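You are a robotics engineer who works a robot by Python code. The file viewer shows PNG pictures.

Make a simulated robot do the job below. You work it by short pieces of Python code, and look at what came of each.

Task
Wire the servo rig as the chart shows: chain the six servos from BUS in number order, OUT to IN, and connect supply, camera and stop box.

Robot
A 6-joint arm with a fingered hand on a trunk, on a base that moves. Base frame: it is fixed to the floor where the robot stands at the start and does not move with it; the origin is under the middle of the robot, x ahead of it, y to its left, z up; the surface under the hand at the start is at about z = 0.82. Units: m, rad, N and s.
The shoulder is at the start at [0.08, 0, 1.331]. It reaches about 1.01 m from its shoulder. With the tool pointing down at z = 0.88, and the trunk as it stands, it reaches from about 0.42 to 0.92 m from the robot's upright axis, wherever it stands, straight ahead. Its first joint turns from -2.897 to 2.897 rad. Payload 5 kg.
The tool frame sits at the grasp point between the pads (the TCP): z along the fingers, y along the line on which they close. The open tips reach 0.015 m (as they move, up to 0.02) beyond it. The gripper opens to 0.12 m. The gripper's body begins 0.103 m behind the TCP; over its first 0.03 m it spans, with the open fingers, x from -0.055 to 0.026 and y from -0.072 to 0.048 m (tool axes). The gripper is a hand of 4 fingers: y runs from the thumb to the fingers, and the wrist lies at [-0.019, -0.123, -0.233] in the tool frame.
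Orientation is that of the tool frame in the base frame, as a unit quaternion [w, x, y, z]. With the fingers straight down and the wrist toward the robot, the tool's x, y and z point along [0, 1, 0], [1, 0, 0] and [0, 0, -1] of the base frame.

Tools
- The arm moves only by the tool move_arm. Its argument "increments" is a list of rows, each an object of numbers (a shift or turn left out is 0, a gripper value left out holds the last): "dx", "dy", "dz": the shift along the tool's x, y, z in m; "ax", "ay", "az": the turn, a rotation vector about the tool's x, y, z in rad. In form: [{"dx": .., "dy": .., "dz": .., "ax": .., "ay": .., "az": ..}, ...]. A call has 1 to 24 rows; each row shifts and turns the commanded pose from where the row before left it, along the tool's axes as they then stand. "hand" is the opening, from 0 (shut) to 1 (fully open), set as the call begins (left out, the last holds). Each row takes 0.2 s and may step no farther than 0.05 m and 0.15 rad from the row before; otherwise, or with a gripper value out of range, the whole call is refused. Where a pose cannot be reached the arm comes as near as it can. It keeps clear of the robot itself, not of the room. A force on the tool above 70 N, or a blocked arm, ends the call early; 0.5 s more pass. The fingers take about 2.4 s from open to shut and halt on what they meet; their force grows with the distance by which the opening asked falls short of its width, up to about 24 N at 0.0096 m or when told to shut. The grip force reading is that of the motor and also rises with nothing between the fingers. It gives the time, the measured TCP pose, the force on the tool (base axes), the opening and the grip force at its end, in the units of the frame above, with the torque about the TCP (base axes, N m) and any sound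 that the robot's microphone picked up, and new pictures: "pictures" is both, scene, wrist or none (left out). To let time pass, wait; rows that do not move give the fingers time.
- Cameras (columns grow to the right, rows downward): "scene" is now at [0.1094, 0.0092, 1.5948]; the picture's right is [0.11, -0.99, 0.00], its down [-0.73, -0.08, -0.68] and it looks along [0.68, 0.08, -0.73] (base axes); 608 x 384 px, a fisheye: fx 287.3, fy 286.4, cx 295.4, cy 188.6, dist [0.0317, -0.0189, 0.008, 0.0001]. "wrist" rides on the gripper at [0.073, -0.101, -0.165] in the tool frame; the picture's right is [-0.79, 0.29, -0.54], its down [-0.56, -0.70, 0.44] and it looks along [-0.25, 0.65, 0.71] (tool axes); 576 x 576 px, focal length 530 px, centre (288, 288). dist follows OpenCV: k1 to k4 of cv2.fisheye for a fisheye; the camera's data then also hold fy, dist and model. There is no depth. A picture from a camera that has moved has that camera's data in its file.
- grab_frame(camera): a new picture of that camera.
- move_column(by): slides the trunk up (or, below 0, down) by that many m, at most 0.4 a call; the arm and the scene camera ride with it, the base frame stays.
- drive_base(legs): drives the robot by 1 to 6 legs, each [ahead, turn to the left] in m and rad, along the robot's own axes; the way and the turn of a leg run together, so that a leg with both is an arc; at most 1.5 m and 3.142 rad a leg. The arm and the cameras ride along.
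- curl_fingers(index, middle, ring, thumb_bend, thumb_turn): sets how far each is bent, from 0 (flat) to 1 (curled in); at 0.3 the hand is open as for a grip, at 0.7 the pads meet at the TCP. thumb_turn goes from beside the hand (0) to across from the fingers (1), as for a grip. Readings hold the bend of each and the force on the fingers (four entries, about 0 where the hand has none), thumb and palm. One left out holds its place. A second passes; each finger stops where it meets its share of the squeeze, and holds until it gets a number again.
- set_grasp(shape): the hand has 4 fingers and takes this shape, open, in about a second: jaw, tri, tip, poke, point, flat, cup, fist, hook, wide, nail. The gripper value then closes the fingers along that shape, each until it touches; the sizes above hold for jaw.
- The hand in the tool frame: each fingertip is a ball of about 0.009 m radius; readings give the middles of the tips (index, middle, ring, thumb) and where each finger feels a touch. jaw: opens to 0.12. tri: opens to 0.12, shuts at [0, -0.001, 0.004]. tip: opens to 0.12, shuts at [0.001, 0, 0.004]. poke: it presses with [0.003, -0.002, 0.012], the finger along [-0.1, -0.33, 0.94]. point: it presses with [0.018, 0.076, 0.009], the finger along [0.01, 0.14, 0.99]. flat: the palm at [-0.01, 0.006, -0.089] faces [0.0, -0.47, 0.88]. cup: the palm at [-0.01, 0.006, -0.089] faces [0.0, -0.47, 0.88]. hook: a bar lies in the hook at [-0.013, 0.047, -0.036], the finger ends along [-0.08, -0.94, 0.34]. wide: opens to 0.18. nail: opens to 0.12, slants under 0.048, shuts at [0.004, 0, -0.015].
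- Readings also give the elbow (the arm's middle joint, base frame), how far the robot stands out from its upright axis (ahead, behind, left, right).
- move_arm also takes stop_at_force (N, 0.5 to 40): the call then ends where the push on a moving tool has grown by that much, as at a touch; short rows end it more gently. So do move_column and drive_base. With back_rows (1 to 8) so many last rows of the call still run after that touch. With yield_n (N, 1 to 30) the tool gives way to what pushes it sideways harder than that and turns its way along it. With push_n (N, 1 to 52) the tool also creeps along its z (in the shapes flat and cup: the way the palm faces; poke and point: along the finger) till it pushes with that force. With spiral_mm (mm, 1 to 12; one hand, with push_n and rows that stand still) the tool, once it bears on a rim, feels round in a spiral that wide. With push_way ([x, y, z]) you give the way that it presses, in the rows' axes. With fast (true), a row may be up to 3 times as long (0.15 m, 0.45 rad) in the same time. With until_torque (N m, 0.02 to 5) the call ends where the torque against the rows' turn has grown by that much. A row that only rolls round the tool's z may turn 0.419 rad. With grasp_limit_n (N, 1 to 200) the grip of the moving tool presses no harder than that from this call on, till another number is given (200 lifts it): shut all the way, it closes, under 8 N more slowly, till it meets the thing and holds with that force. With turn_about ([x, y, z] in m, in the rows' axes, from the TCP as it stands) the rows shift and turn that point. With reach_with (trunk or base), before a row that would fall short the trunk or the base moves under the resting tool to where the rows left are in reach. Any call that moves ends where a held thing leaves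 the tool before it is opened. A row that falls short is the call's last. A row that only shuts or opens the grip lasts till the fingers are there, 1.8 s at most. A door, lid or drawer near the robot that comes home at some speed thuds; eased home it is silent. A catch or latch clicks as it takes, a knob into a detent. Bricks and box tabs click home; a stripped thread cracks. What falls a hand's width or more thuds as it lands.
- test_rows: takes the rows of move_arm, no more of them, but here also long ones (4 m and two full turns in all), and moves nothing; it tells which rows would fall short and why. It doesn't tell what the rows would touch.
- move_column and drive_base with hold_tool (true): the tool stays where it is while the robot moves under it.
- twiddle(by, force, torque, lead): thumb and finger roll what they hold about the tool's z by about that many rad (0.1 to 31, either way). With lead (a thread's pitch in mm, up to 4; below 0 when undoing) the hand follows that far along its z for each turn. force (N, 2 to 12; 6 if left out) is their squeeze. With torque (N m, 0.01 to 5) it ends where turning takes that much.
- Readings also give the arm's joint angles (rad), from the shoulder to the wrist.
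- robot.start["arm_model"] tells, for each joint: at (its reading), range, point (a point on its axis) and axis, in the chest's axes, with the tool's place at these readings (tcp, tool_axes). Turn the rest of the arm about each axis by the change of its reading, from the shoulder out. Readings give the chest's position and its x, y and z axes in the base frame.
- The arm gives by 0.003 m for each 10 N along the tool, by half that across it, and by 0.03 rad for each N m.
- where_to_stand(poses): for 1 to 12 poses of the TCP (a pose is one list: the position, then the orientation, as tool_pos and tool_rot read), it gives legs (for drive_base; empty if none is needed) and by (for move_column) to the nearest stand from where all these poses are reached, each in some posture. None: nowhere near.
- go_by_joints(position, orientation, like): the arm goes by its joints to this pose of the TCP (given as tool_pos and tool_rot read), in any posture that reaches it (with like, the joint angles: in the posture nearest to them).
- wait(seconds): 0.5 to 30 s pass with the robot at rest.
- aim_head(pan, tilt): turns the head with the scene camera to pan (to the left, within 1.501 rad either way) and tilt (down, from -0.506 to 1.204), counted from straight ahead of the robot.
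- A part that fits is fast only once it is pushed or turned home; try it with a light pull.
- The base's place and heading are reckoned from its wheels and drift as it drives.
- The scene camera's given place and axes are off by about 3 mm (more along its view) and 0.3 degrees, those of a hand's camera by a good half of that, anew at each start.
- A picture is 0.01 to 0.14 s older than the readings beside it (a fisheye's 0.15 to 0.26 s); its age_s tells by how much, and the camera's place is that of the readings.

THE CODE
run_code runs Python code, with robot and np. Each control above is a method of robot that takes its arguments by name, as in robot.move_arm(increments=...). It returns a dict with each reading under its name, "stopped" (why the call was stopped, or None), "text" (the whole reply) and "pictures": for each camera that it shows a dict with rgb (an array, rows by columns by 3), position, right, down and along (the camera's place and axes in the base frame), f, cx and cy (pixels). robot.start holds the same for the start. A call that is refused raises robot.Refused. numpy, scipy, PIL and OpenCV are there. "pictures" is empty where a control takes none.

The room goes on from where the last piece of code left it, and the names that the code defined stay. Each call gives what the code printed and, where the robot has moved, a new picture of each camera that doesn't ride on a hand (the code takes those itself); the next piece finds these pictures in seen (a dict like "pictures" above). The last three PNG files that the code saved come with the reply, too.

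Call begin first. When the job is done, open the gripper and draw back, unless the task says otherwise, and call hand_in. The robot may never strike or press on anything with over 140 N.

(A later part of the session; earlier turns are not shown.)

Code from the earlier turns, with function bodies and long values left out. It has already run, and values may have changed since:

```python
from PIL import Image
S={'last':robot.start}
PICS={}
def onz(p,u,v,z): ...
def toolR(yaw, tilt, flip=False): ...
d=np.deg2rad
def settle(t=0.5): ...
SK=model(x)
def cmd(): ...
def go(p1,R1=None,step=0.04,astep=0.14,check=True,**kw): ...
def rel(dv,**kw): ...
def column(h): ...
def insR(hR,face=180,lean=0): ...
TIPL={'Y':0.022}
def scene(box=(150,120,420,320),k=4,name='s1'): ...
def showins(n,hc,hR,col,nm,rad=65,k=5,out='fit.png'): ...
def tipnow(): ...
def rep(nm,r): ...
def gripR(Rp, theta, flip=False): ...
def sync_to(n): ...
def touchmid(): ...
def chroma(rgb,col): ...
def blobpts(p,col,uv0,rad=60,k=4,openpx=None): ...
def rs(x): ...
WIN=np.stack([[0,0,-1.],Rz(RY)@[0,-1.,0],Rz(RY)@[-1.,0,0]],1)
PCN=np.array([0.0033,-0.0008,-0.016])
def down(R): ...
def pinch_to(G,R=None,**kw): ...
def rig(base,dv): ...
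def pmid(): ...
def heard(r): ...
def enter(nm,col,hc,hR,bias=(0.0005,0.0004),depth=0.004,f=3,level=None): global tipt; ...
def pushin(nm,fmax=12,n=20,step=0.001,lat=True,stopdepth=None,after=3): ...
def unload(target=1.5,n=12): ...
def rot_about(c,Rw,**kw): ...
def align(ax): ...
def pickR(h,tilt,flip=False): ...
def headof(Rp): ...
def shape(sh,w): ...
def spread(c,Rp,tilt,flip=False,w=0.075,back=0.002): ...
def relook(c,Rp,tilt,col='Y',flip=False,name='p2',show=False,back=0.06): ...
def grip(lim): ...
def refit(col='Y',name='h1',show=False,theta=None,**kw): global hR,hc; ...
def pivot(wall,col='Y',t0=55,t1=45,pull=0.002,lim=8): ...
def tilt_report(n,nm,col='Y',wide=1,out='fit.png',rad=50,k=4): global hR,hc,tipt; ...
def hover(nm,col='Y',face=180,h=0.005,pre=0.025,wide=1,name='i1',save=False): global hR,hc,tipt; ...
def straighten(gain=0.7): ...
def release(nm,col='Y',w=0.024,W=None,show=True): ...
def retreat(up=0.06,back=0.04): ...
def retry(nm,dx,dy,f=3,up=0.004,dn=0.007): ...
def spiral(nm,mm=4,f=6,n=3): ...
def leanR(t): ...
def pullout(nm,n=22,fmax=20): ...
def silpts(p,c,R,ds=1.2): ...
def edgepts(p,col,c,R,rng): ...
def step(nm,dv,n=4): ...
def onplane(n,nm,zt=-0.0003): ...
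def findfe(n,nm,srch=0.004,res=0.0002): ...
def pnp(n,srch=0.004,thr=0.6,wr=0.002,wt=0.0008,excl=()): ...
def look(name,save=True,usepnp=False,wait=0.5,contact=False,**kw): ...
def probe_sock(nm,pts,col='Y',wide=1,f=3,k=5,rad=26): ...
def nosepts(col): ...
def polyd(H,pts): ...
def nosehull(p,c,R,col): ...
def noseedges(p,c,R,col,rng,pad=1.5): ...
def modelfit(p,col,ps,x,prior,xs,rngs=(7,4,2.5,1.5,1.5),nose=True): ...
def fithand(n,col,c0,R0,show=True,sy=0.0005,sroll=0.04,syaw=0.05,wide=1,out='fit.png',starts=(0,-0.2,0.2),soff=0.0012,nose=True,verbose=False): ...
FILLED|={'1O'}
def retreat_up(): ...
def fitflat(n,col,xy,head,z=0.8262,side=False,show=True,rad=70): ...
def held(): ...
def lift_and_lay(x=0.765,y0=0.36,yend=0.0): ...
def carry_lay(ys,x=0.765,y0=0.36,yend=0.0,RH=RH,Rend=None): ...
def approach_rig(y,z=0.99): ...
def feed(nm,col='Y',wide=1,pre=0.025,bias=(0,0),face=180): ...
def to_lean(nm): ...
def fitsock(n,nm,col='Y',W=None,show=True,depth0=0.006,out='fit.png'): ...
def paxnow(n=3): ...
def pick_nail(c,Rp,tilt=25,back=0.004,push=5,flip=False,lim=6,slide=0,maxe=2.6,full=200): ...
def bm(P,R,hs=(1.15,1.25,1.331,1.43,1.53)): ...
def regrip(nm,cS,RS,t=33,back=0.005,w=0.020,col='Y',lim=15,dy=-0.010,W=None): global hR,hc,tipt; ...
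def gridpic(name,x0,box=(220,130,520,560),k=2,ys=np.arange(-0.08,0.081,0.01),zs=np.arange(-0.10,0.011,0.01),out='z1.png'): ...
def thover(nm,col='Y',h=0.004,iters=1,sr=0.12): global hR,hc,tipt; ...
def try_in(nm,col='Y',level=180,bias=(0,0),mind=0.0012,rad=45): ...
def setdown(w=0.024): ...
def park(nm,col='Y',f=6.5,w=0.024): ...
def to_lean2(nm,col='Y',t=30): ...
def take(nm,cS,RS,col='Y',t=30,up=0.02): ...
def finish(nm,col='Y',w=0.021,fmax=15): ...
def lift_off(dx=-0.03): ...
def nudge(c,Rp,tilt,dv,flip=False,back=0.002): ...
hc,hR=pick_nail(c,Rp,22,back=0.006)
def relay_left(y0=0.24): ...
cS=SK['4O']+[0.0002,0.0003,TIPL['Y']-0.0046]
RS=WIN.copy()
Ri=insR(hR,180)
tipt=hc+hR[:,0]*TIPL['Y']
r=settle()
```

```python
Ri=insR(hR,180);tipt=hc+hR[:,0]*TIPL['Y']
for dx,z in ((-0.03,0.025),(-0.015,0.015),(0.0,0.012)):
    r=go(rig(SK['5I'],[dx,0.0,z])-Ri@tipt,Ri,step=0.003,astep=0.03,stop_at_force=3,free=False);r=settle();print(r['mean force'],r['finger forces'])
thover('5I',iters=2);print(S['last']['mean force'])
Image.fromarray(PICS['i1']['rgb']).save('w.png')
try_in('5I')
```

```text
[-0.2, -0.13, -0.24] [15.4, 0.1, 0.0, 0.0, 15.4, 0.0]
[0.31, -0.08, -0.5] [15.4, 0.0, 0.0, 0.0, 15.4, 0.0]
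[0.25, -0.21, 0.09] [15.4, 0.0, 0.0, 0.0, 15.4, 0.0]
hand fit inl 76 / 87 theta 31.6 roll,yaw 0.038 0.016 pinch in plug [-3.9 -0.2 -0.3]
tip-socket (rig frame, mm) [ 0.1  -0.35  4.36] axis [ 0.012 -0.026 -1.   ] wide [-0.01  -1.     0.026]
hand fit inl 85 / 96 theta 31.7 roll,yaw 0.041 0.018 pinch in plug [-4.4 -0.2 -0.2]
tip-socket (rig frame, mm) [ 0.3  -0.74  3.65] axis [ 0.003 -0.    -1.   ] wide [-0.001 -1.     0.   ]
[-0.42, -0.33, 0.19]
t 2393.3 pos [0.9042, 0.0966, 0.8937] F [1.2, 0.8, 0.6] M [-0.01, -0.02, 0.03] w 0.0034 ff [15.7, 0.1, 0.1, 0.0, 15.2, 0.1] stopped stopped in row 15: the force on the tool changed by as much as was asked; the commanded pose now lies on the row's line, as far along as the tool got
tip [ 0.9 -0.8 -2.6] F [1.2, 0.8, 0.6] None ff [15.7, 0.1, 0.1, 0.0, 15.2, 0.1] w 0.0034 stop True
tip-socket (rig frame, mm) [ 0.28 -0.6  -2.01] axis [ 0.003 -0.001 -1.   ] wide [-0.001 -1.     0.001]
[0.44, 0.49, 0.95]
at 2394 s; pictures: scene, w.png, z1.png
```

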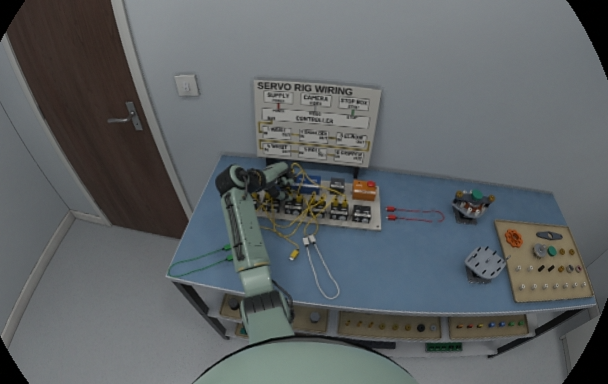

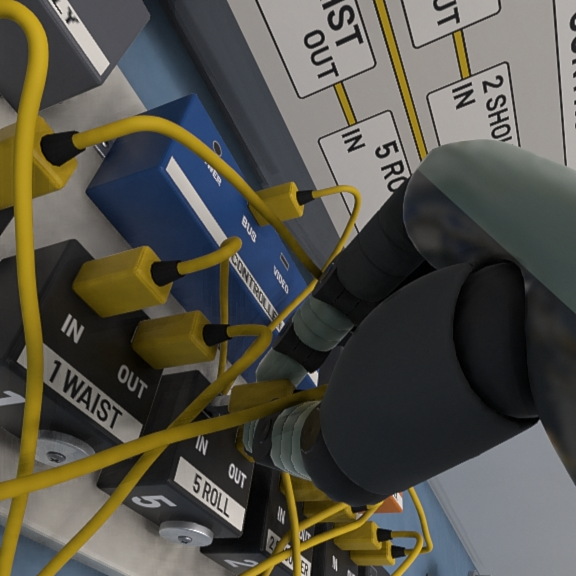

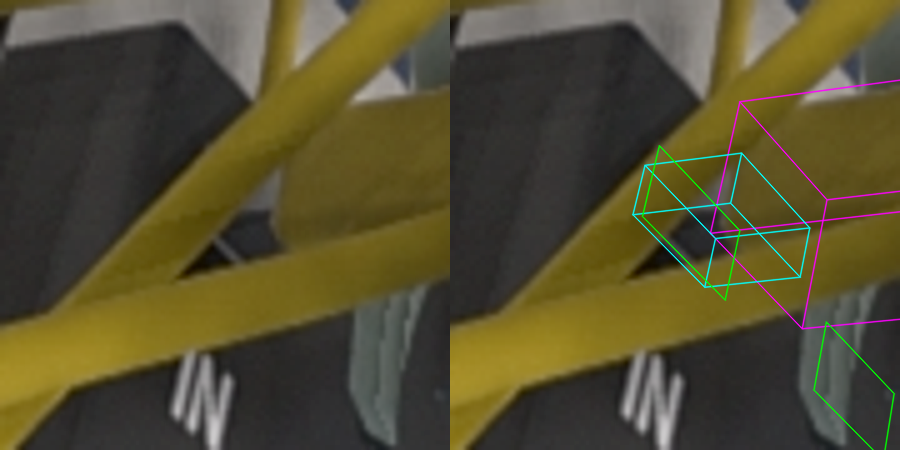

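```python
def finish2(nm,col='Y',w=0.020,need=0.0035,f1=6,fmax=14):
    pushin(nm,fmax=f1,n=8);z=(tipnow()-SK[nm])[2]
    if z>-need: print('depth does not follow',z);unload();return False
    ok=pushin(nm,fmax=fmax,n=16,after=4)
    if ok: FILLED.add(nm);release(nm,col,w=w);Image.fromarray(PICS['r1']['rgb']).save('w.png')
    return ok
finish2('5I')
```

```text
-2.8:(0.7 0.1 2.3) | -1.9:(0.5 0.7 4.5) | -2.2:(0.5 0.0 4.5) | -2.3:(1.5 0.6 5.6) | -3.8:(0.6 0.6 7.0)
ff [16.1, 0.1, 0.0, 0.0, 15.6, 0.0] stopped None snap False
-5.0:(0.3 0.4 7.7) | -5.4:(0.1 0.5 8.6) | -5.6:(0.9 0.6 9.0) | -5.7:(0.5 0.5 8.9) | -5.2:(1.1 0.7 10.1) | -8.7:(1.4 0.2 8.7) | -10.4:(0.5 0.8 8.1)heard: snap | -10.6:(-0.4 0.5 9.2) | -10.8:(-0.9 0.4 10.6) | -10.8:(0.5 0.7 10.7) | -10.2:(0.5 0.0 12.3)
ff [16.6, 0.0, 0.0, 0.0, 16.2, 0.1] stopped None snap True
t 2409.0 pos [0.904, 0.098, 0.8864] F [0.0, -0.5, 7.6] M [0.0, -0.07, 0.03] w 0.0035 ff [16.3, 0.1, 0.1, 0.1, 16.0, 0.0] stopped None
t 2409.9 pos [0.9036, 0.0983, 0.8866] F [-1.0, 0.4, 5.8] M [0.02, -0.04, 0.01] w 0.0035 ff [16.1, 0.1, 0.0, 0.1, 16.3, 0.0] stopped None
in socket 5I depth mm 8.0 axis [ 0.027 -0.02  -0.999] inl 30 36
at 2414 s; pictures: scene, fit.png, w.png
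```

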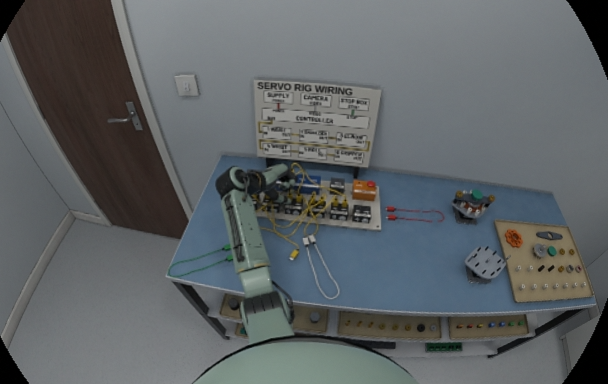

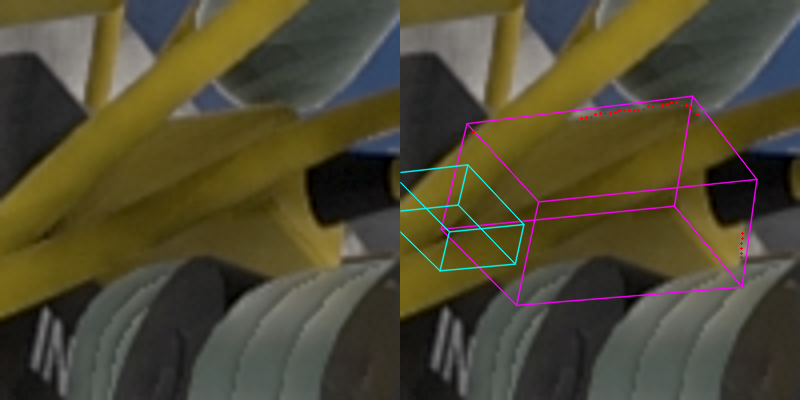

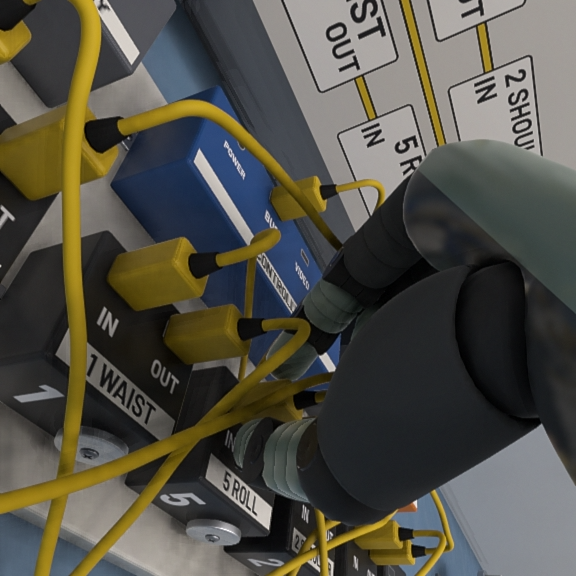

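```python
if lift_off(dx=-0.05):
    S['pc']=PCN.copy()
    pinch_to([0.78,0.05,1.02],toolR(d(90),d(10)),step=0.02,astep=0.1)
    shape('nail',0.026);column(1.43)
    pinch_to([0.745,0.01,0.91],toolR(d(135),d(15)),step=0.02,astep=0.1)
    look('p1',usepnp=True);sync_to('p1');scene()
```

```text
at 2433 s; pictures: scene, p1.png, s1.png
```

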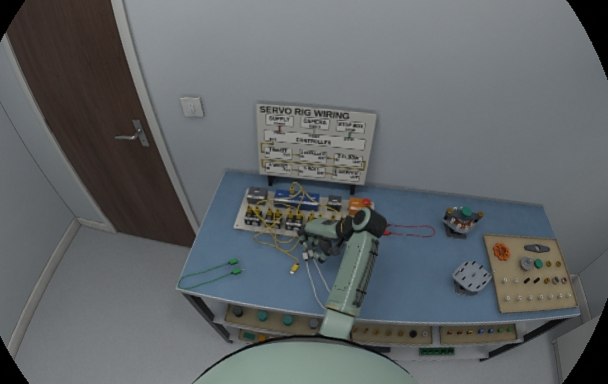

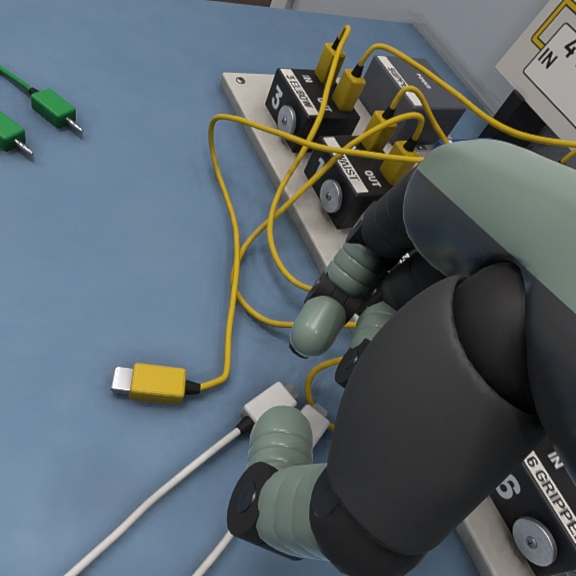

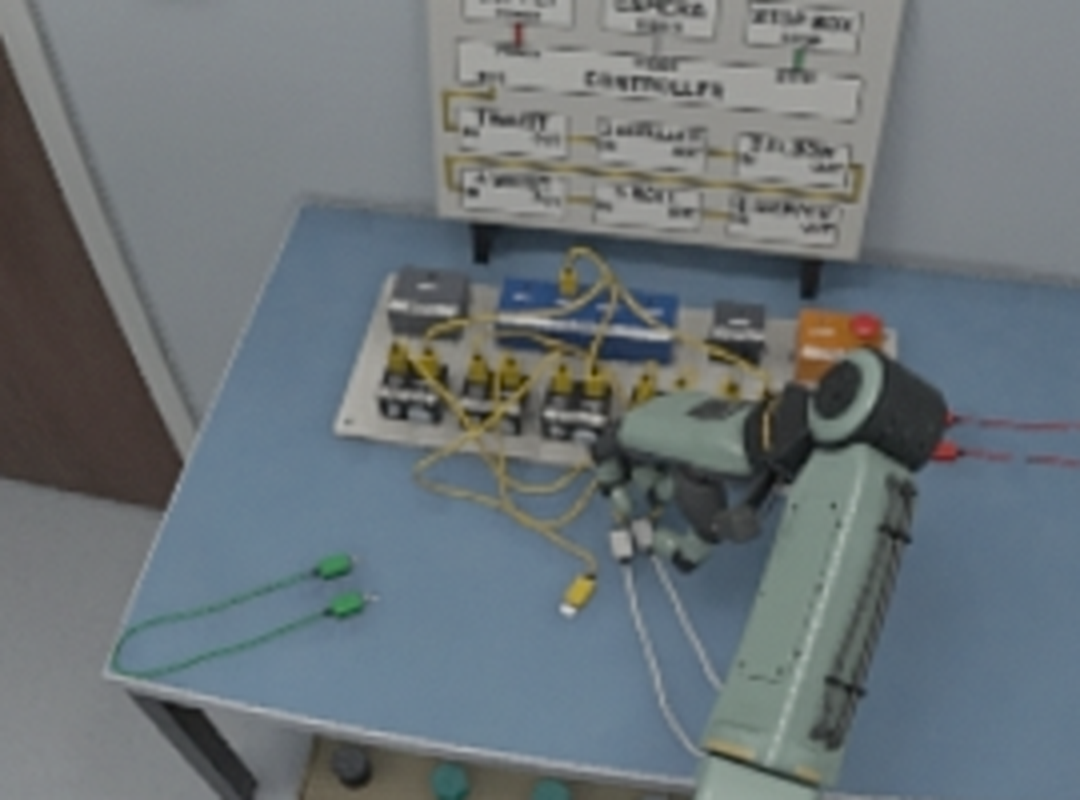

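```python
c=onz(PICS['p1'],158,384,0.8262)
c,Rp,_=fitflat('p1','Y',c,d(155),show=False)
column(1.48)
c,Rp=relook(c,Rp,15,back=0.045)
nudge(c,Rp,15,-Rp[:,1]*0.028+Rp[:,0]*0.004)
c,Rp=relook(c-Rp[:,1]*0.024,Rp,15,back=0.045,show=True)
```

```text
flat [0.7193 0.0607 0.8262] 155.1 inl 161 186
flat [0.7194 0.0605 0.8262] 155.0 inl 178 226
None [-0.1, 0.5, 1.2]
pnp 2 0.05 [-0.3  0.1  0.7 -0.5  0.2 -0.2]
flat [0.7299 0.0834 0.8262] 135.8 inl 153 181
at 2453 s; pictures: scene, p2.png, fit.png
```

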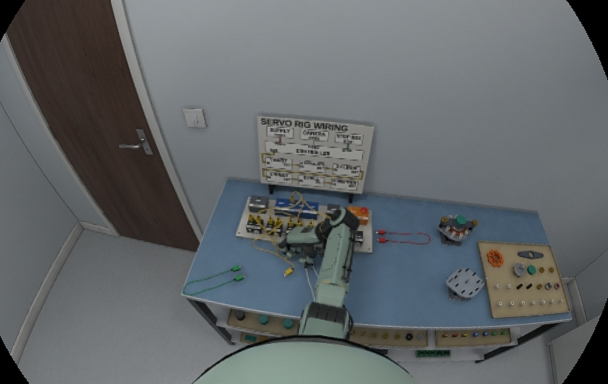

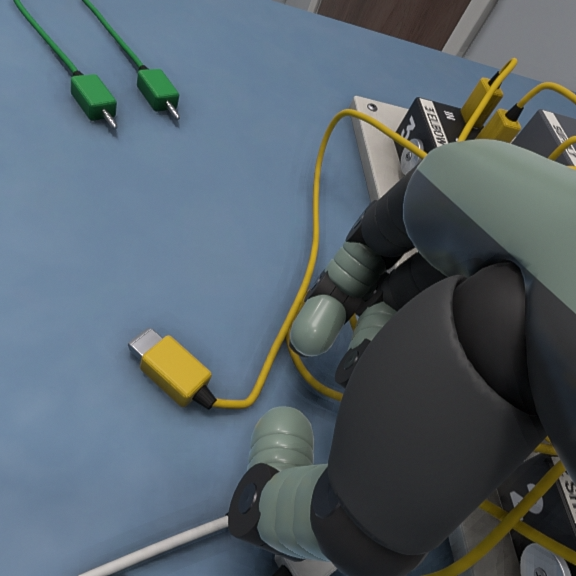

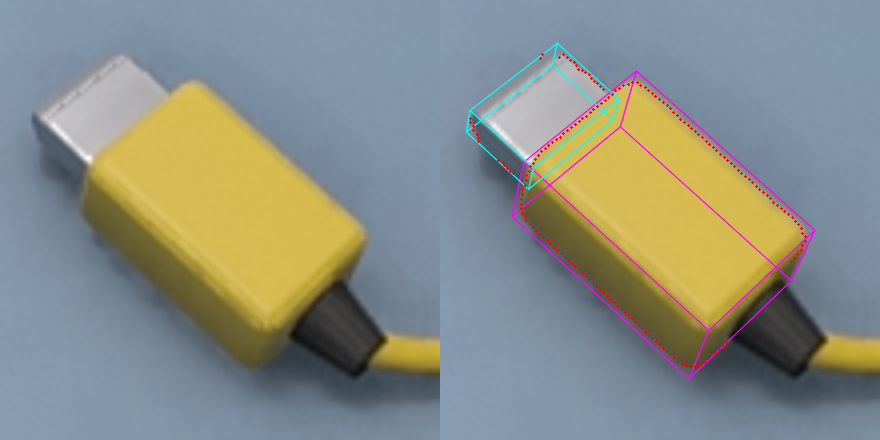

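```python
hc,hR=pick_nail(c,Rp,14,back=0.005,maxe=2.0);S['off']=0.0035
rel([0,0,0.02],step=0.007)
refit('Y',show=True)
pinch_to([0.72,0.07,0.96],toolR(d(120),d(10)),step=0.012,astep=0.06);held()
pinch_to([0.75,-0.06,1.0],toolR(d(-50),d(10),True),step=0.012,astep=0.06);held();r=settle();print(r['mean force']);column(1.331)
pinch_to([0.81,-0.13,0.99],toolR(d(-40),d(25),True),step=0.012,astep=0.08);held();r=settle();print(r['mean force'])
scene()
```

```text
t 2457.2 pos [0.7346, 0.0815, 0.8142] F [0.4, -0.2, 1.6] M [-0.03, -0.01, 0.01] w 0.0265 ff [0.0, 0.0, 0.0, 0.0, 1.9, 0.0] stopped stopped in row 10: the force on the tool changed by as much as was asked; the commanded pose now lies on the row's line, as far along as the tool got
touch at [0.8 0.4 0.3] [None, None, None, [-0.0024, -0.0197, -0.0075]]
closed [ 0.4  0.3 -1.1] 0.0122 [7.1, 0.1, 0.1, 0.0, 8.5, 0.0]
lifted 0.0096 [9.7, 0.1, 0.1, 0.0, 9.6, 0.1] [[0.0029, 0.006, -0.0121], None, None, [0.0014, -0.0101, -0.0151]]
hand fit inl 148 / 206 theta 76.2 roll,yaw -0.008 0.013 pinch in plug [-4.8 -0.1  2.5]
[0.45, 0.13, -0.23]
[-0.07, -0.06, -0.08]
at 2474 s; pictures: scene, fit.png, s1.png
```

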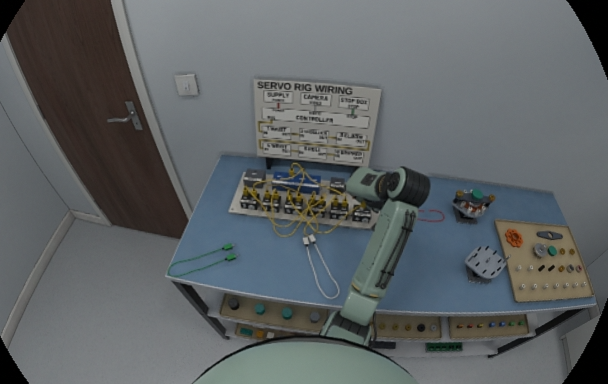

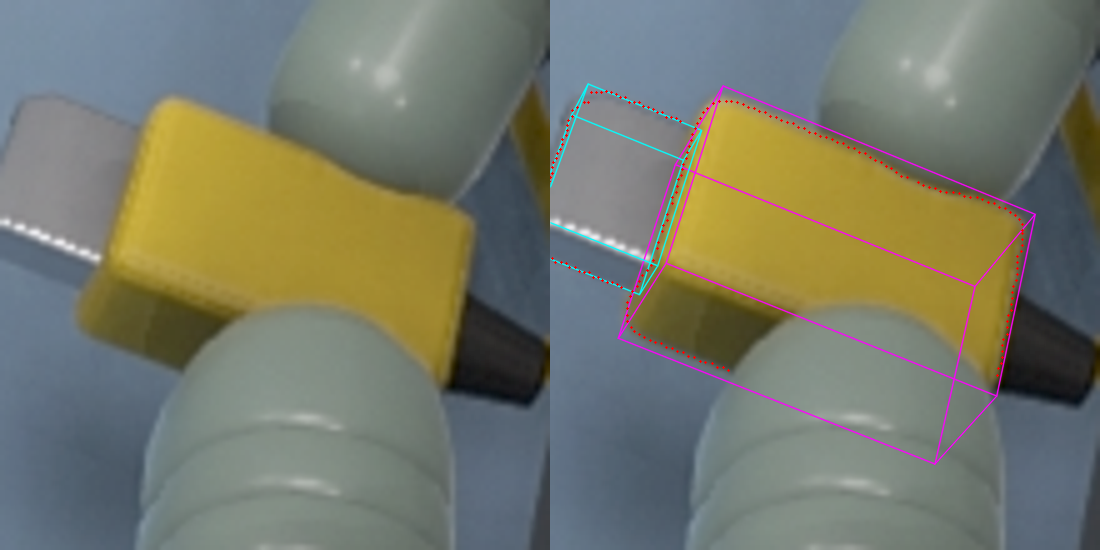

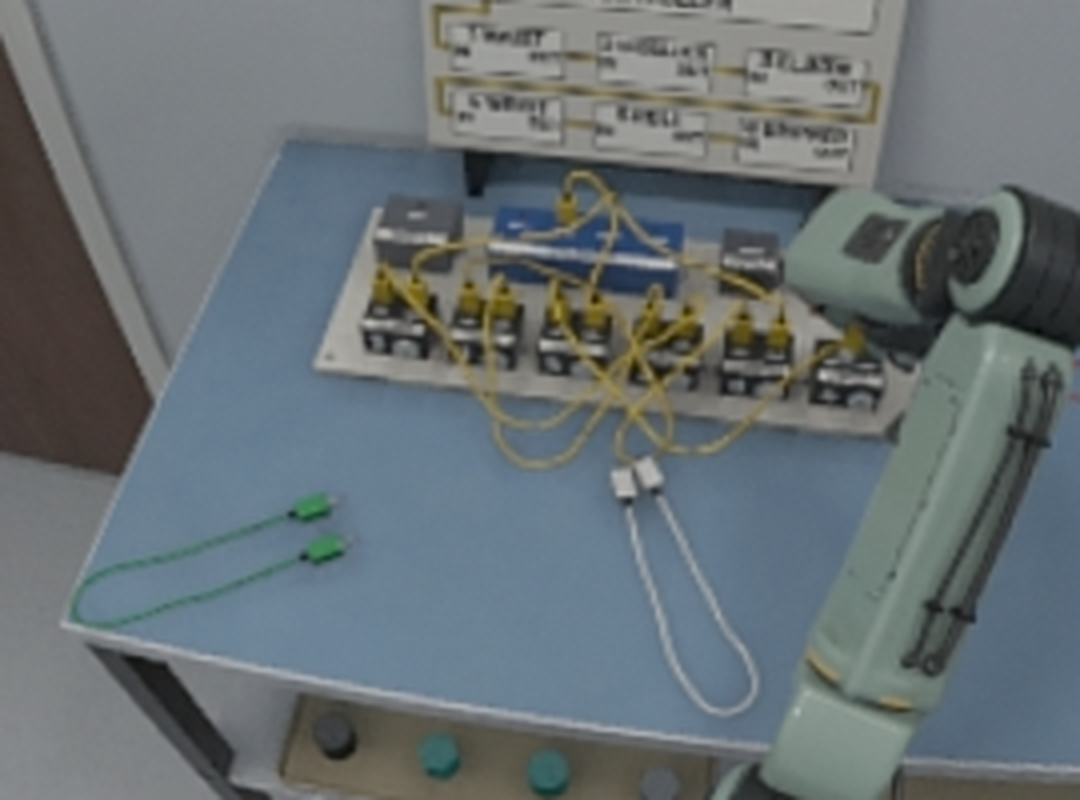

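```python
pinch_to([0.87,-0.165,0.96],toolR(d(-15),d(45),True),step=0.012,astep=0.08);held()
pivot(rig(SK['4O'],[0.011,-0.003,0]),'Y',t0=58,t1=42)
hover('4O','Y',h=0.004)
Image.fromarray(PICS['i1']['rgb']).save('w.png')
```

```text
hand fit inl 103 / 158 theta 73.8 roll,yaw -0.028 0.019 pinch in plug [-4.8 -0.1  3.5]
pull [1.66, -0.02, -0.1] [5.4, 0.0, 0.0, 0.0, 5.2, 0.1]
turn [0.79, 0.26, -0.15] [5.5, 0.0, 0.1, 0.1, 5.5, 0.0]
hand fit inl 133 / 164 theta 54.4 roll,yaw 0.044 -0.02 pinch in plug [-4.1 -0.5  2.6]
hand fit inl 147 / 178 theta 54.2 roll,yaw 0.005 -0.039 pinch in plug [-4.4 -0.5  2.6]
tip-socket (rig frame, mm) [-0.11 -0.57  4.74] axis [ 0.    -0.017 -1.   ] wide [ 0.042 -0.999  0.017]
at 2497 s; pictures: scene, fit.png, z1.png, w.png
```

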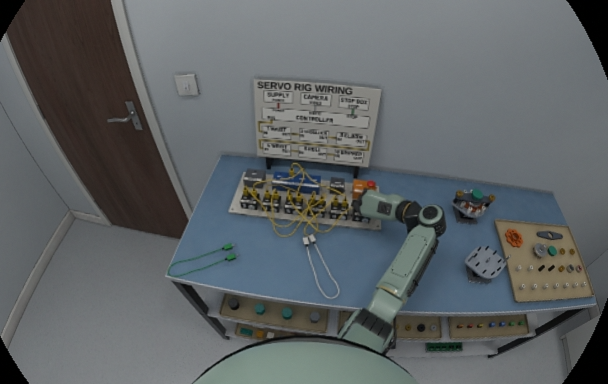

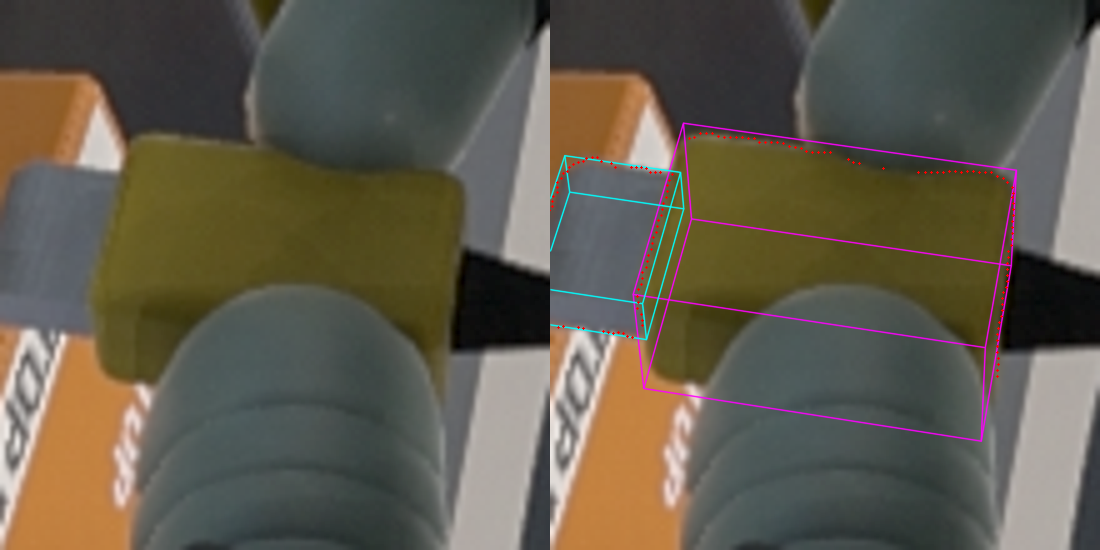

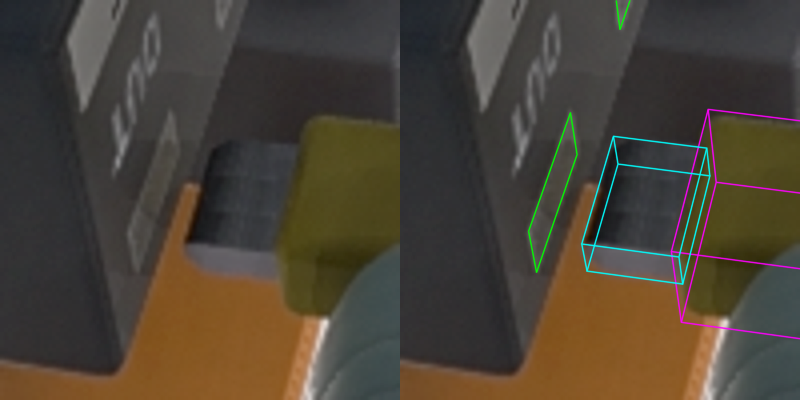

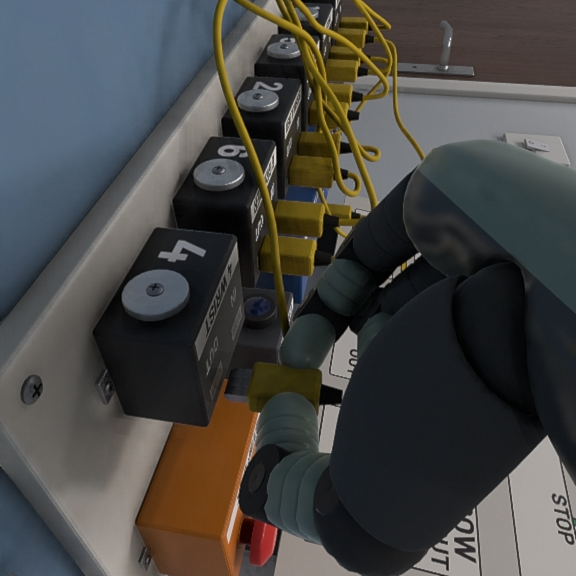

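```python
if try_in('4O',mind=0.0014): finish2('4O',w=0.020,fmax=15)
```

```text
t 2500.6 pos [0.9008, -0.1593, 0.8836] F [-1.5, -0.2, -0.8] M [-0.01, 0.02, 0.01] w 0.0066 ff [22.5, 0.0, 0.1, 0.1, 23.2, 0.1] stopped stopped in row 15: the force on the tool changed by as much as was asked; the commanded pose now lies on the row's line, as far along as the tool got
tip [-0.4 -0.3 -2.9] F [-1.5, -0.2, -0.8] None ff [22.5, 0.0, 0.1, 0.1, 23.2, 0.1] w 0.0066 stop True
tip-socket (rig frame, mm) [-0.27 -0.36 -1.52] axis [ 0.006  0.001 -1.   ] wide [ 0.    -1.    -0.001]
[-0.28, -0.03, 0.96]
-1.2:(-0.5 -0.7 0.4) | -1.9:(-0.8 -0.2 2.3) | -3.1:(0.1 -0.1 3.5) | -3.6:(-1.1 -0.2 4.4) | -3.9:(-0.4 -0.2 5.3) | -4.2:(0.1 0.2 6.6)
ff [23.2, 0.0, 0.1, 0.0, 23.2, 0.1] stopped None snap False
-4.4:(-0.7 -0.3 6.7) | -5.9:(-0.9 -0.0 7.7) | -8.2:(-0.6 0.1 7.0) | -8.3:(-1.0 0.2 7.1) | -9.8:(-0.9 -0.2 6.9)heard: snap | -10.5:(-0.8 -1.8 8.3) | -10.7:(-1.1 -0.6 10.0) | -10.7:(-1.0 -0.3 9.9) | -10.9:(0.5 0.4 11.8)
ff [24.2, 0.0, 0.1, 0.1, 24.2, 0.0] stopped None snap True
t 2516.0 pos [0.9001, -0.1597, 0.8757] F [-1.0, 1.3, 6.8] M [0.0, 0.08, 0.0] w 0.0071 ff [24.5, 0.1, 0.0, 0.0, 24.4, 0.0] stopped None
pnp: none
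in socket 4O depth mm 9.0 axis [ 0.032 -0.027 -0.999] inl 70 90
at 2521 s; pictures: scene, z1.png, fit.png, w.png
```

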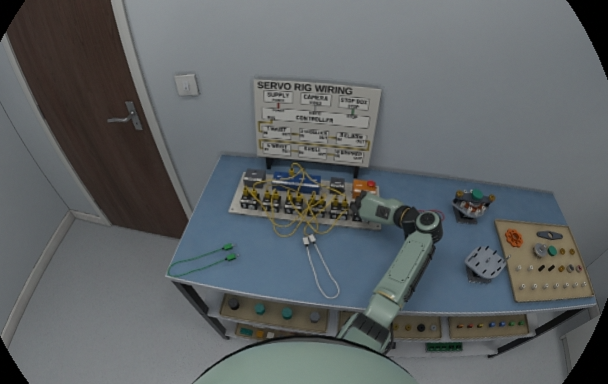

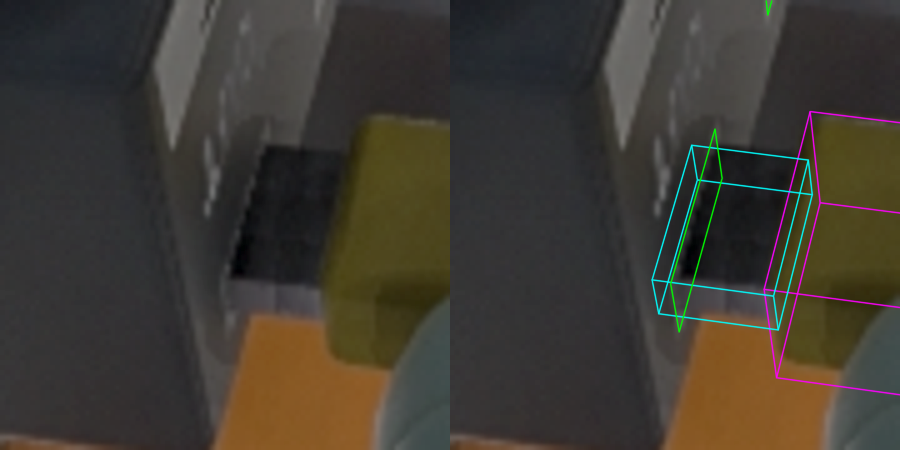

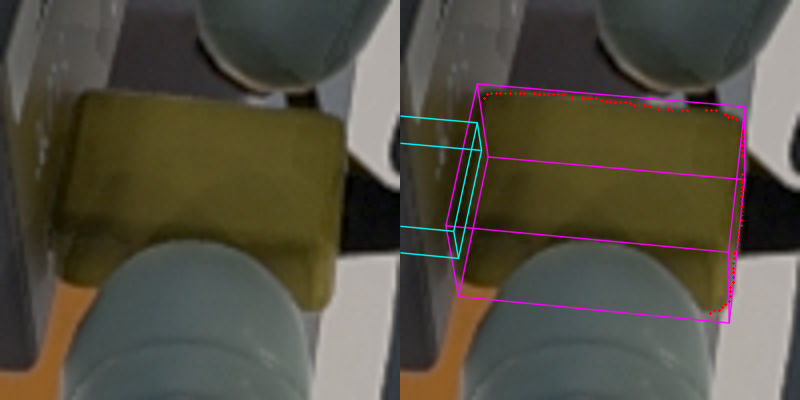

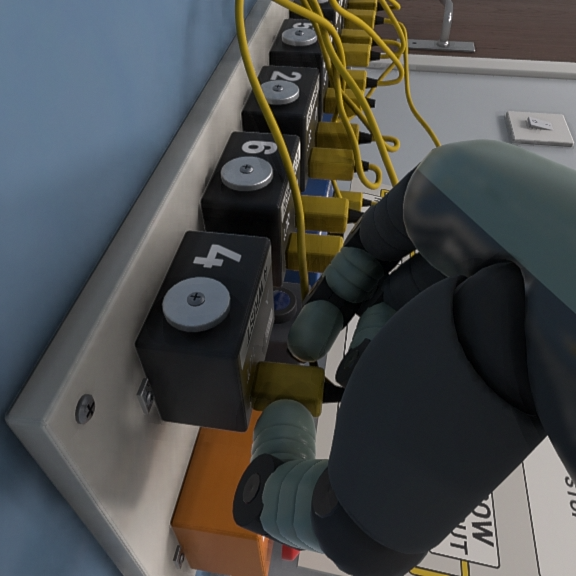

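```python
R=cmd()[1]
r=rel(-0.03*R[:,2]+[0,0,0.004],step=0.003,stop_at_force=3);print(r['stopped'])
r=rel([-0.02,-0.01,0.03],step=0.008);rel([-0.01,0,0.08],step=0.02)
shape('tip',0.021)
go(rig(SK['6O'],[-0.04,-0.02,0.15]),leanR(27),step=0.025,astep=0.1)
go(rig(SK['6O'],[-0.01,-0.015,0.10]),leanR(27),step=0.01,stop_at_force=3)
look('g1',usepnp=True);sync_to('g1');cS,RS,dep=fitsock('g1','6O',depth0=0.008,show=True);scene()
```

```text
None
in socket 6O depth mm 9.5 axis [-0.013  0.021 -1.   ] inl 104 123
at 2538 s; pictures: scene, g1.png, fit.png, s1.png
```

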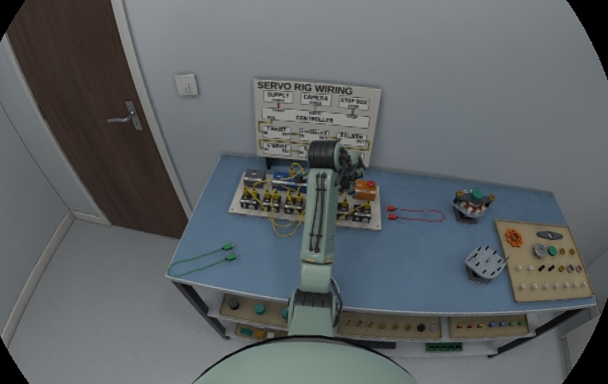

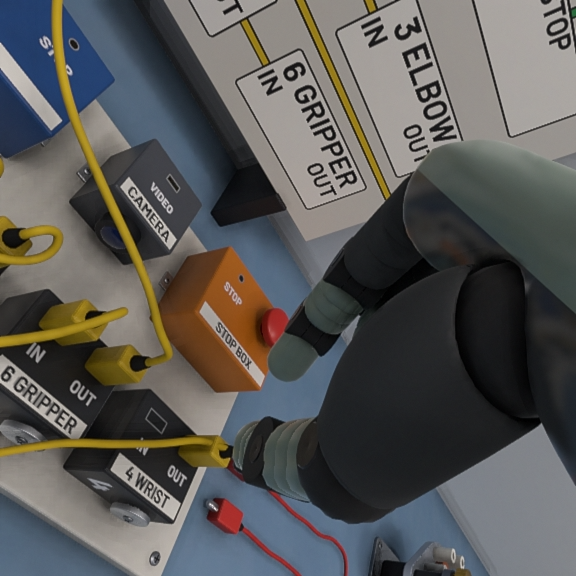

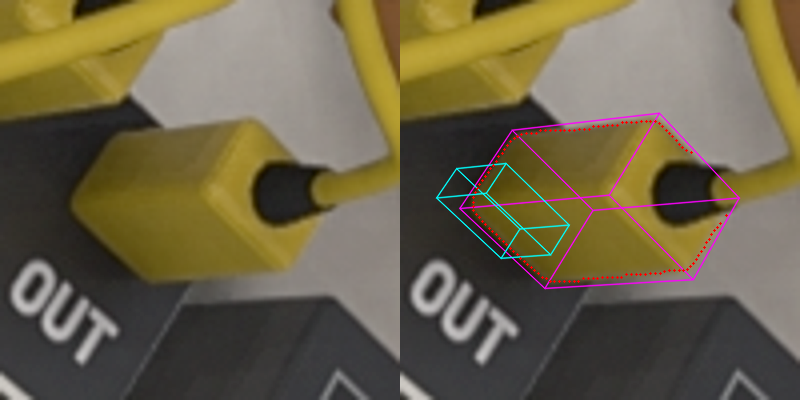

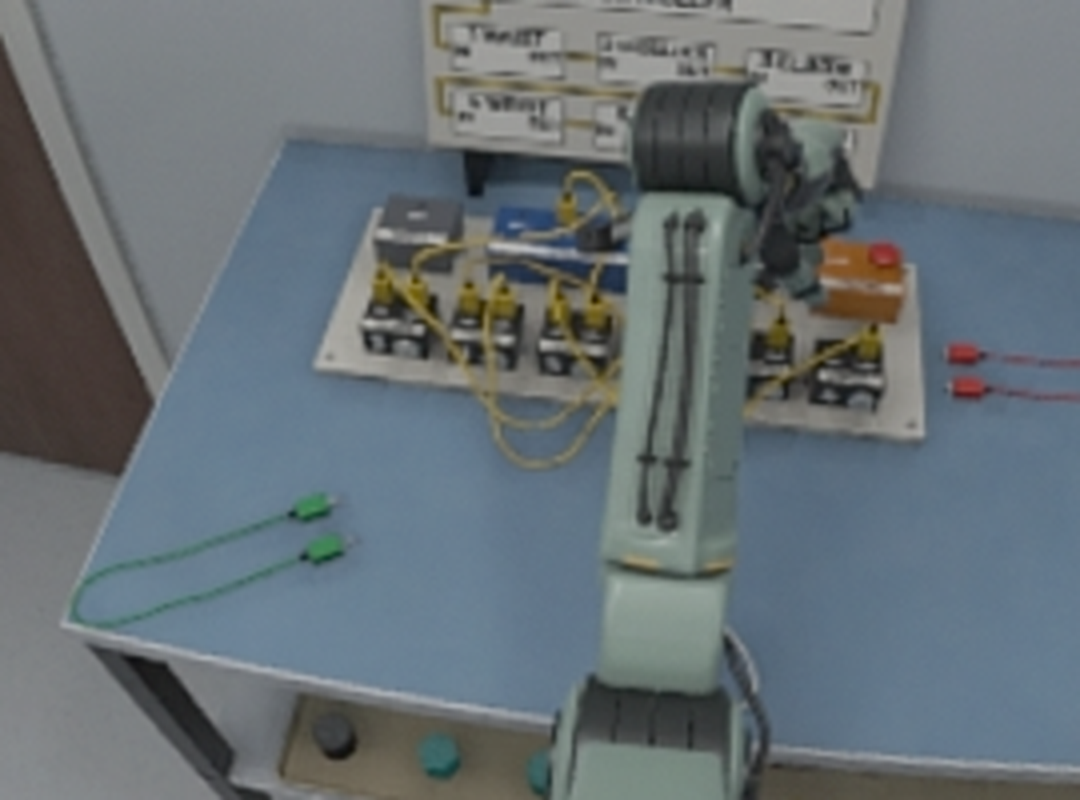

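```python
cS=SK['6O']+[0,-0.0007,TIPL['Y']-0.0088];RS=WIN.copy()
if regrip('6O',cS,RS,t=27,dy=-0.02,lim=16):
    pullout('6O',n=16,fmax=14);FILLED.discard('6O')
    rel([0.002,-0.004,0.010],step=0.003);r=settle();print(r['mean force'])
    S['pax']=paxnow();print(S['pax'])
    refit('Y',show=True,wide=2,sroll=0.12,syaw=0.12);Image.fromarray(PICS['h1']['rgb']).save('w.png')
```

```text
in socket 6O depth mm 8.9 axis [-0.011  0.009 -1.   ] inl 61 76
t 2547.1 pos [0.8963, -0.0848, 0.8879] F [-0.7, -1.2, 0.9] M [-0.04, -0.03, 0.01] w 0.005 ff [14.9, 0.1, 0.1, 0.0, 15.5, 0.1] stopped None
[[0.0047, 0.0114, 0.0053], [-0.0108, -0.0034, -0.0684], [-0.0323, -0.0056, -0.0769], [-0.0005, -0.0129, 0.0039]] [[0.0032, 0.0061, 0.0049], None, None, [0.0009, -0.0063, 0.004]]
-10.3:(-0.6 -0.3 -1.2) | -10.0:(-0.5 0.1 -4.0) | -8.1:(-1.1 0.3 -6.7) | -7.5:(-1.8 0.5 -8.3) | -6.3:(-0.8 0.7 -7.8) | -0.4:(0.3 -0.2 -1.5)heard: pop | 0.3:(0.3 -0.2 -0.5) | 2.2:(0.1 0.4 -0.2) | 3.1:(-0.0 -0.2 -0.1)
ff [16.5, 0.0, 0.0, 0.0, 16.4, 0.0] None
[0.16, -0.24, -0.39]
[0.1609 0.9858 0.0483]
hand fit inl 93 / 105 theta 26.6 roll,yaw -0.042 0.005 pinch in plug [-3.8  0.4  0.2]
at 2559 s; pictures: scene, z1.png, fit.png, w.png
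```

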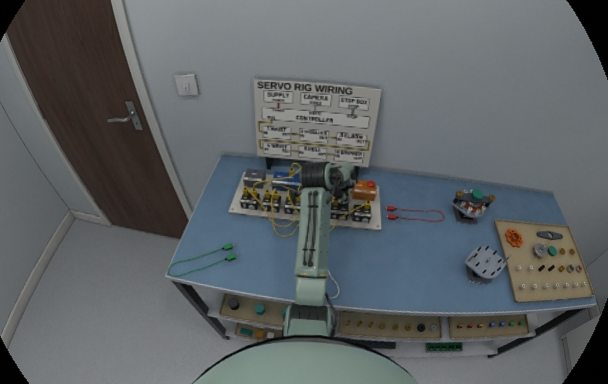

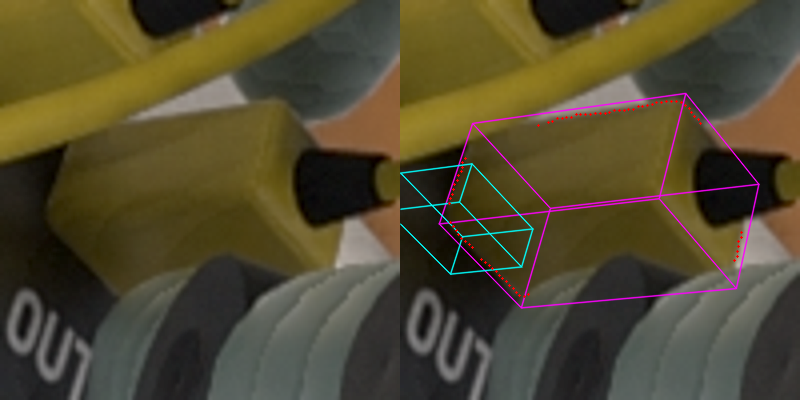

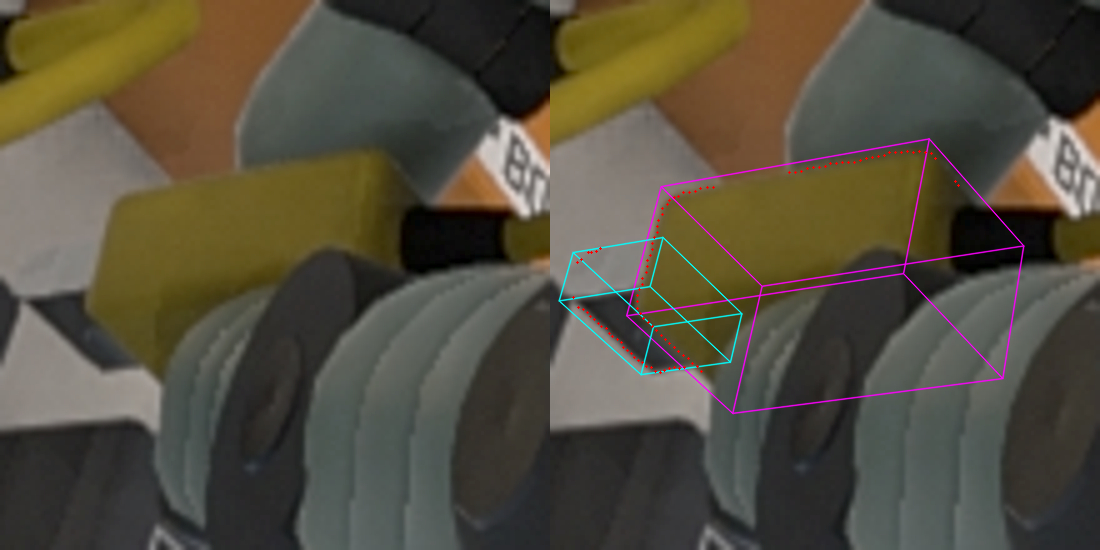

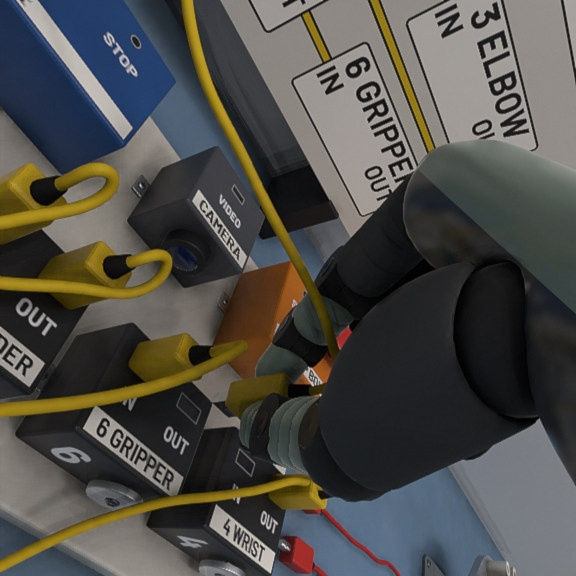

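```python
Ri=insR(hR,180);tipt=hc+hR[:,0]*TIPL['Y']
go(rig(SK['6O'],[0.024,-0.012,0.015])-Ri@tipt,Ri,step=0.004,astep=0.03)
r=go(rig(SK['4I'],[0.024,0.002,0.008])-Ri@tipt,Ri,step=0.003,stop_at_force=3);r=settle();print(r['mean force'])
for dx in (0.012,0.0):
    r=go(rig(SK['4I'],[dx,0.0,0.006])-Ri@tipt,Ri,step=0.002,stop_at_force=3,free=False);r=settle();print(r['mean force'],r['finger forces'])
thover('4I',iters=2);print(S['last']['mean force'])
Image.fromarray(PICS['i1']['rgb']).save('w.png')
try_in('4I')
```

```text
[0.05, 0.13, -0.08]
[0.21, -0.09, -0.3] [15.9, 0.0, 0.0, 0.0, 15.9, 0.1]
[0.15, 0.04, -0.09] [15.9, 0.0, 0.1, 0.0, 15.9, 0.0]
hand fit inl 97 / 113 theta 27.0 roll,yaw -0.051 -0.004 pinch in plug [-4.2  0.4  0.1]
tip-socket (rig frame, mm) [-0.92 -0.51  4.63] axis [-0.01   0.008 -1.   ] wide [-0.008 -1.    -0.007]
hand fit inl 102 / 119 theta 26.6 roll,yaw -0.049 -0.004 pinch in plug [-4.2  0.7  0.2]
tip-socket (rig frame, mm) [-0.5  -0.06  4.  ] axis [ 0.    -0.009 -1.   ] wide [ 0.003 -1.     0.009]
[-0.22, -0.11, -0.13]
t 2574.5 pos [0.893, -0.1326, 0.8959] F [1.0, 1.3, 0.7] M [-0.02, 0.01, 0.0] w 0.0045 ff [16.2, 0.1, 0.0, 0.0, 16.1, 0.0] stopped stopped in row 13: the force on the tool changed by as much as was asked; the commanded pose now lies on the row's line, as far along as the tool got
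tip [ 1.3 -0.2 -1. ] F [1.0, 1.3, 0.7] None ff [16.2, 0.1, 0.0, 0.0, 16.1, 0.0] w 0.0045 stop True
tip-socket (rig frame, mm) [ 0.43 -0.52 -0.65] axis [-0.    -0.003 -1.   ] wide [-0.003 -1.     0.003]
[-0.09, 0.42, 0.69]
at 2575 s; pictures: scene, w.png, z1.png
```

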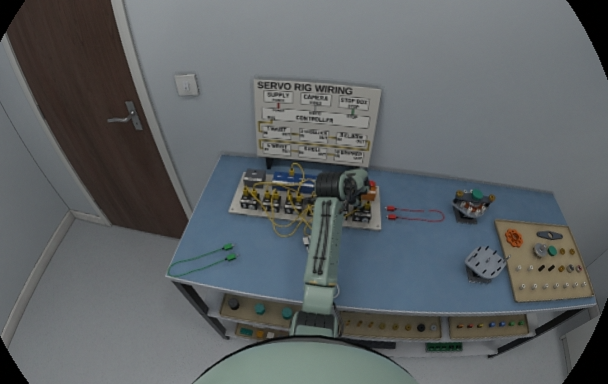

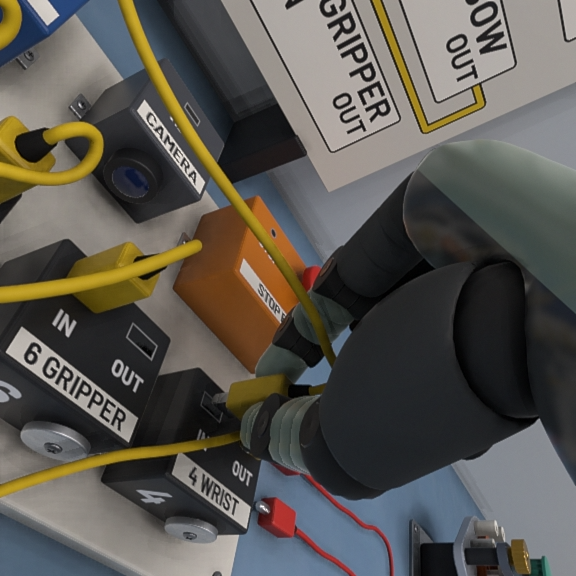

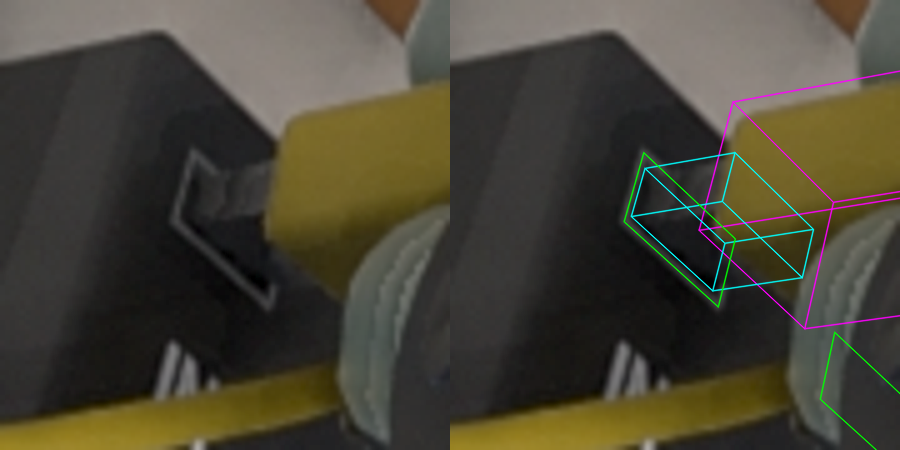

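```python
step('4I',[-0.0004,0.0007,0]);step('4I',[0,0,-0.001])
finish2('4I',w=0.020)
```

```text
[ 0.3  0.1 -1. ] [1.07, -0.16, 0.48] []
[-0.2  1.  -2.5] [0.81, 0.13, 1.73] []
-1.6:(0.7 0.1 2.5) | -3.9:(0.9 0.4 3.8) | -4.0:(1.5 0.7 4.2) | -4.4:(1.1 0.6 5.3) | -4.4:(0.2 1.4 6.3)
ff [17.0, 0.0, 0.1, 0.0, 17.0, 0.1] stopped None snap False
-4.2:(-0.3 1.8 8.6) | -4.2:(-0.5 1.4 8.6) | -3.6:(-0.3 1.4 10.0) | -3.7:(0.7 1.6 10.1) | -4.4:(-0.4 1.7 12.8) | -4.6:(-0.7 1.9 13.8) | -4.6:(-0.1 1.7 13.4) | -5.7:(-0.8 2.2 16.0)
ff [16.9, 0.1, 0.0, 0.0, 20.2, 0.1] stopped None snap False
at 2589 s; pictures: scene
```

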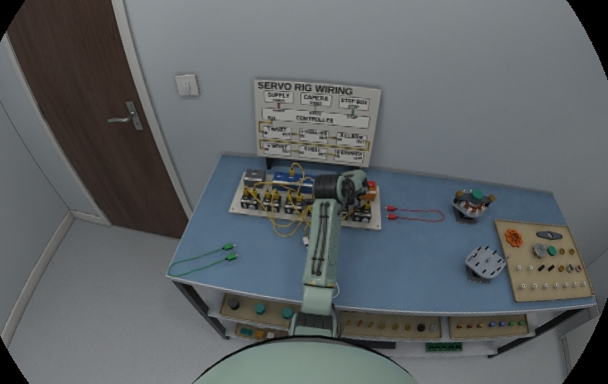

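```python
r=S['last'];print(r['moment'],r.get('touch'))
F=unload();print(F,S['last']['finger forces'],S['last'].get('touch'))
look('i2',usepnp=True,contact=True,save=False);e=showins('i2',hc,hR,'Y','4I',rad=80,k=3,out='z1.png');scene((330,170,400,240),14)
```

```text
[-0.06, -0.02, -0.02] [[0.0025, 0.0087, 0.0038], None, None, [-0.0008, -0.004, 0.0045]]
t 2590.0 pos [0.8932, -0.1302, 0.8916] F [1.3, 1.1, 11.0] M [-0.05, -0.04, -0.02] w 0.0058 ff [17.1, 0.0, 0.0, 0.0, 18.2, 0.0] stopped None
t 2590.9 pos [0.8935, -0.1295, 0.8912] F [0.2, 0.7, 8.5] M [-0.04, -0.04, -0.06] w 0.0058 ff [16.9, 0.1, 0.1, 0.1, 18.0, 0.0] stopped None
[ 0.5  -0.46 -0.59] [16.6, 0.0, 0.0, 0.0, 15.8, 0.0] [[0.0026, 0.0078, 0.0044], None, None, [0.0004, -0.0044, 0.004]]
tip-socket (rig frame, mm) [ 0.95  2.23 -3.5 ] axis [-0.    -0.002 -1.   ] wide [-0.003 -1.     0.002]
at 2595 s; pictures: scene, z1.png, s1.png
```

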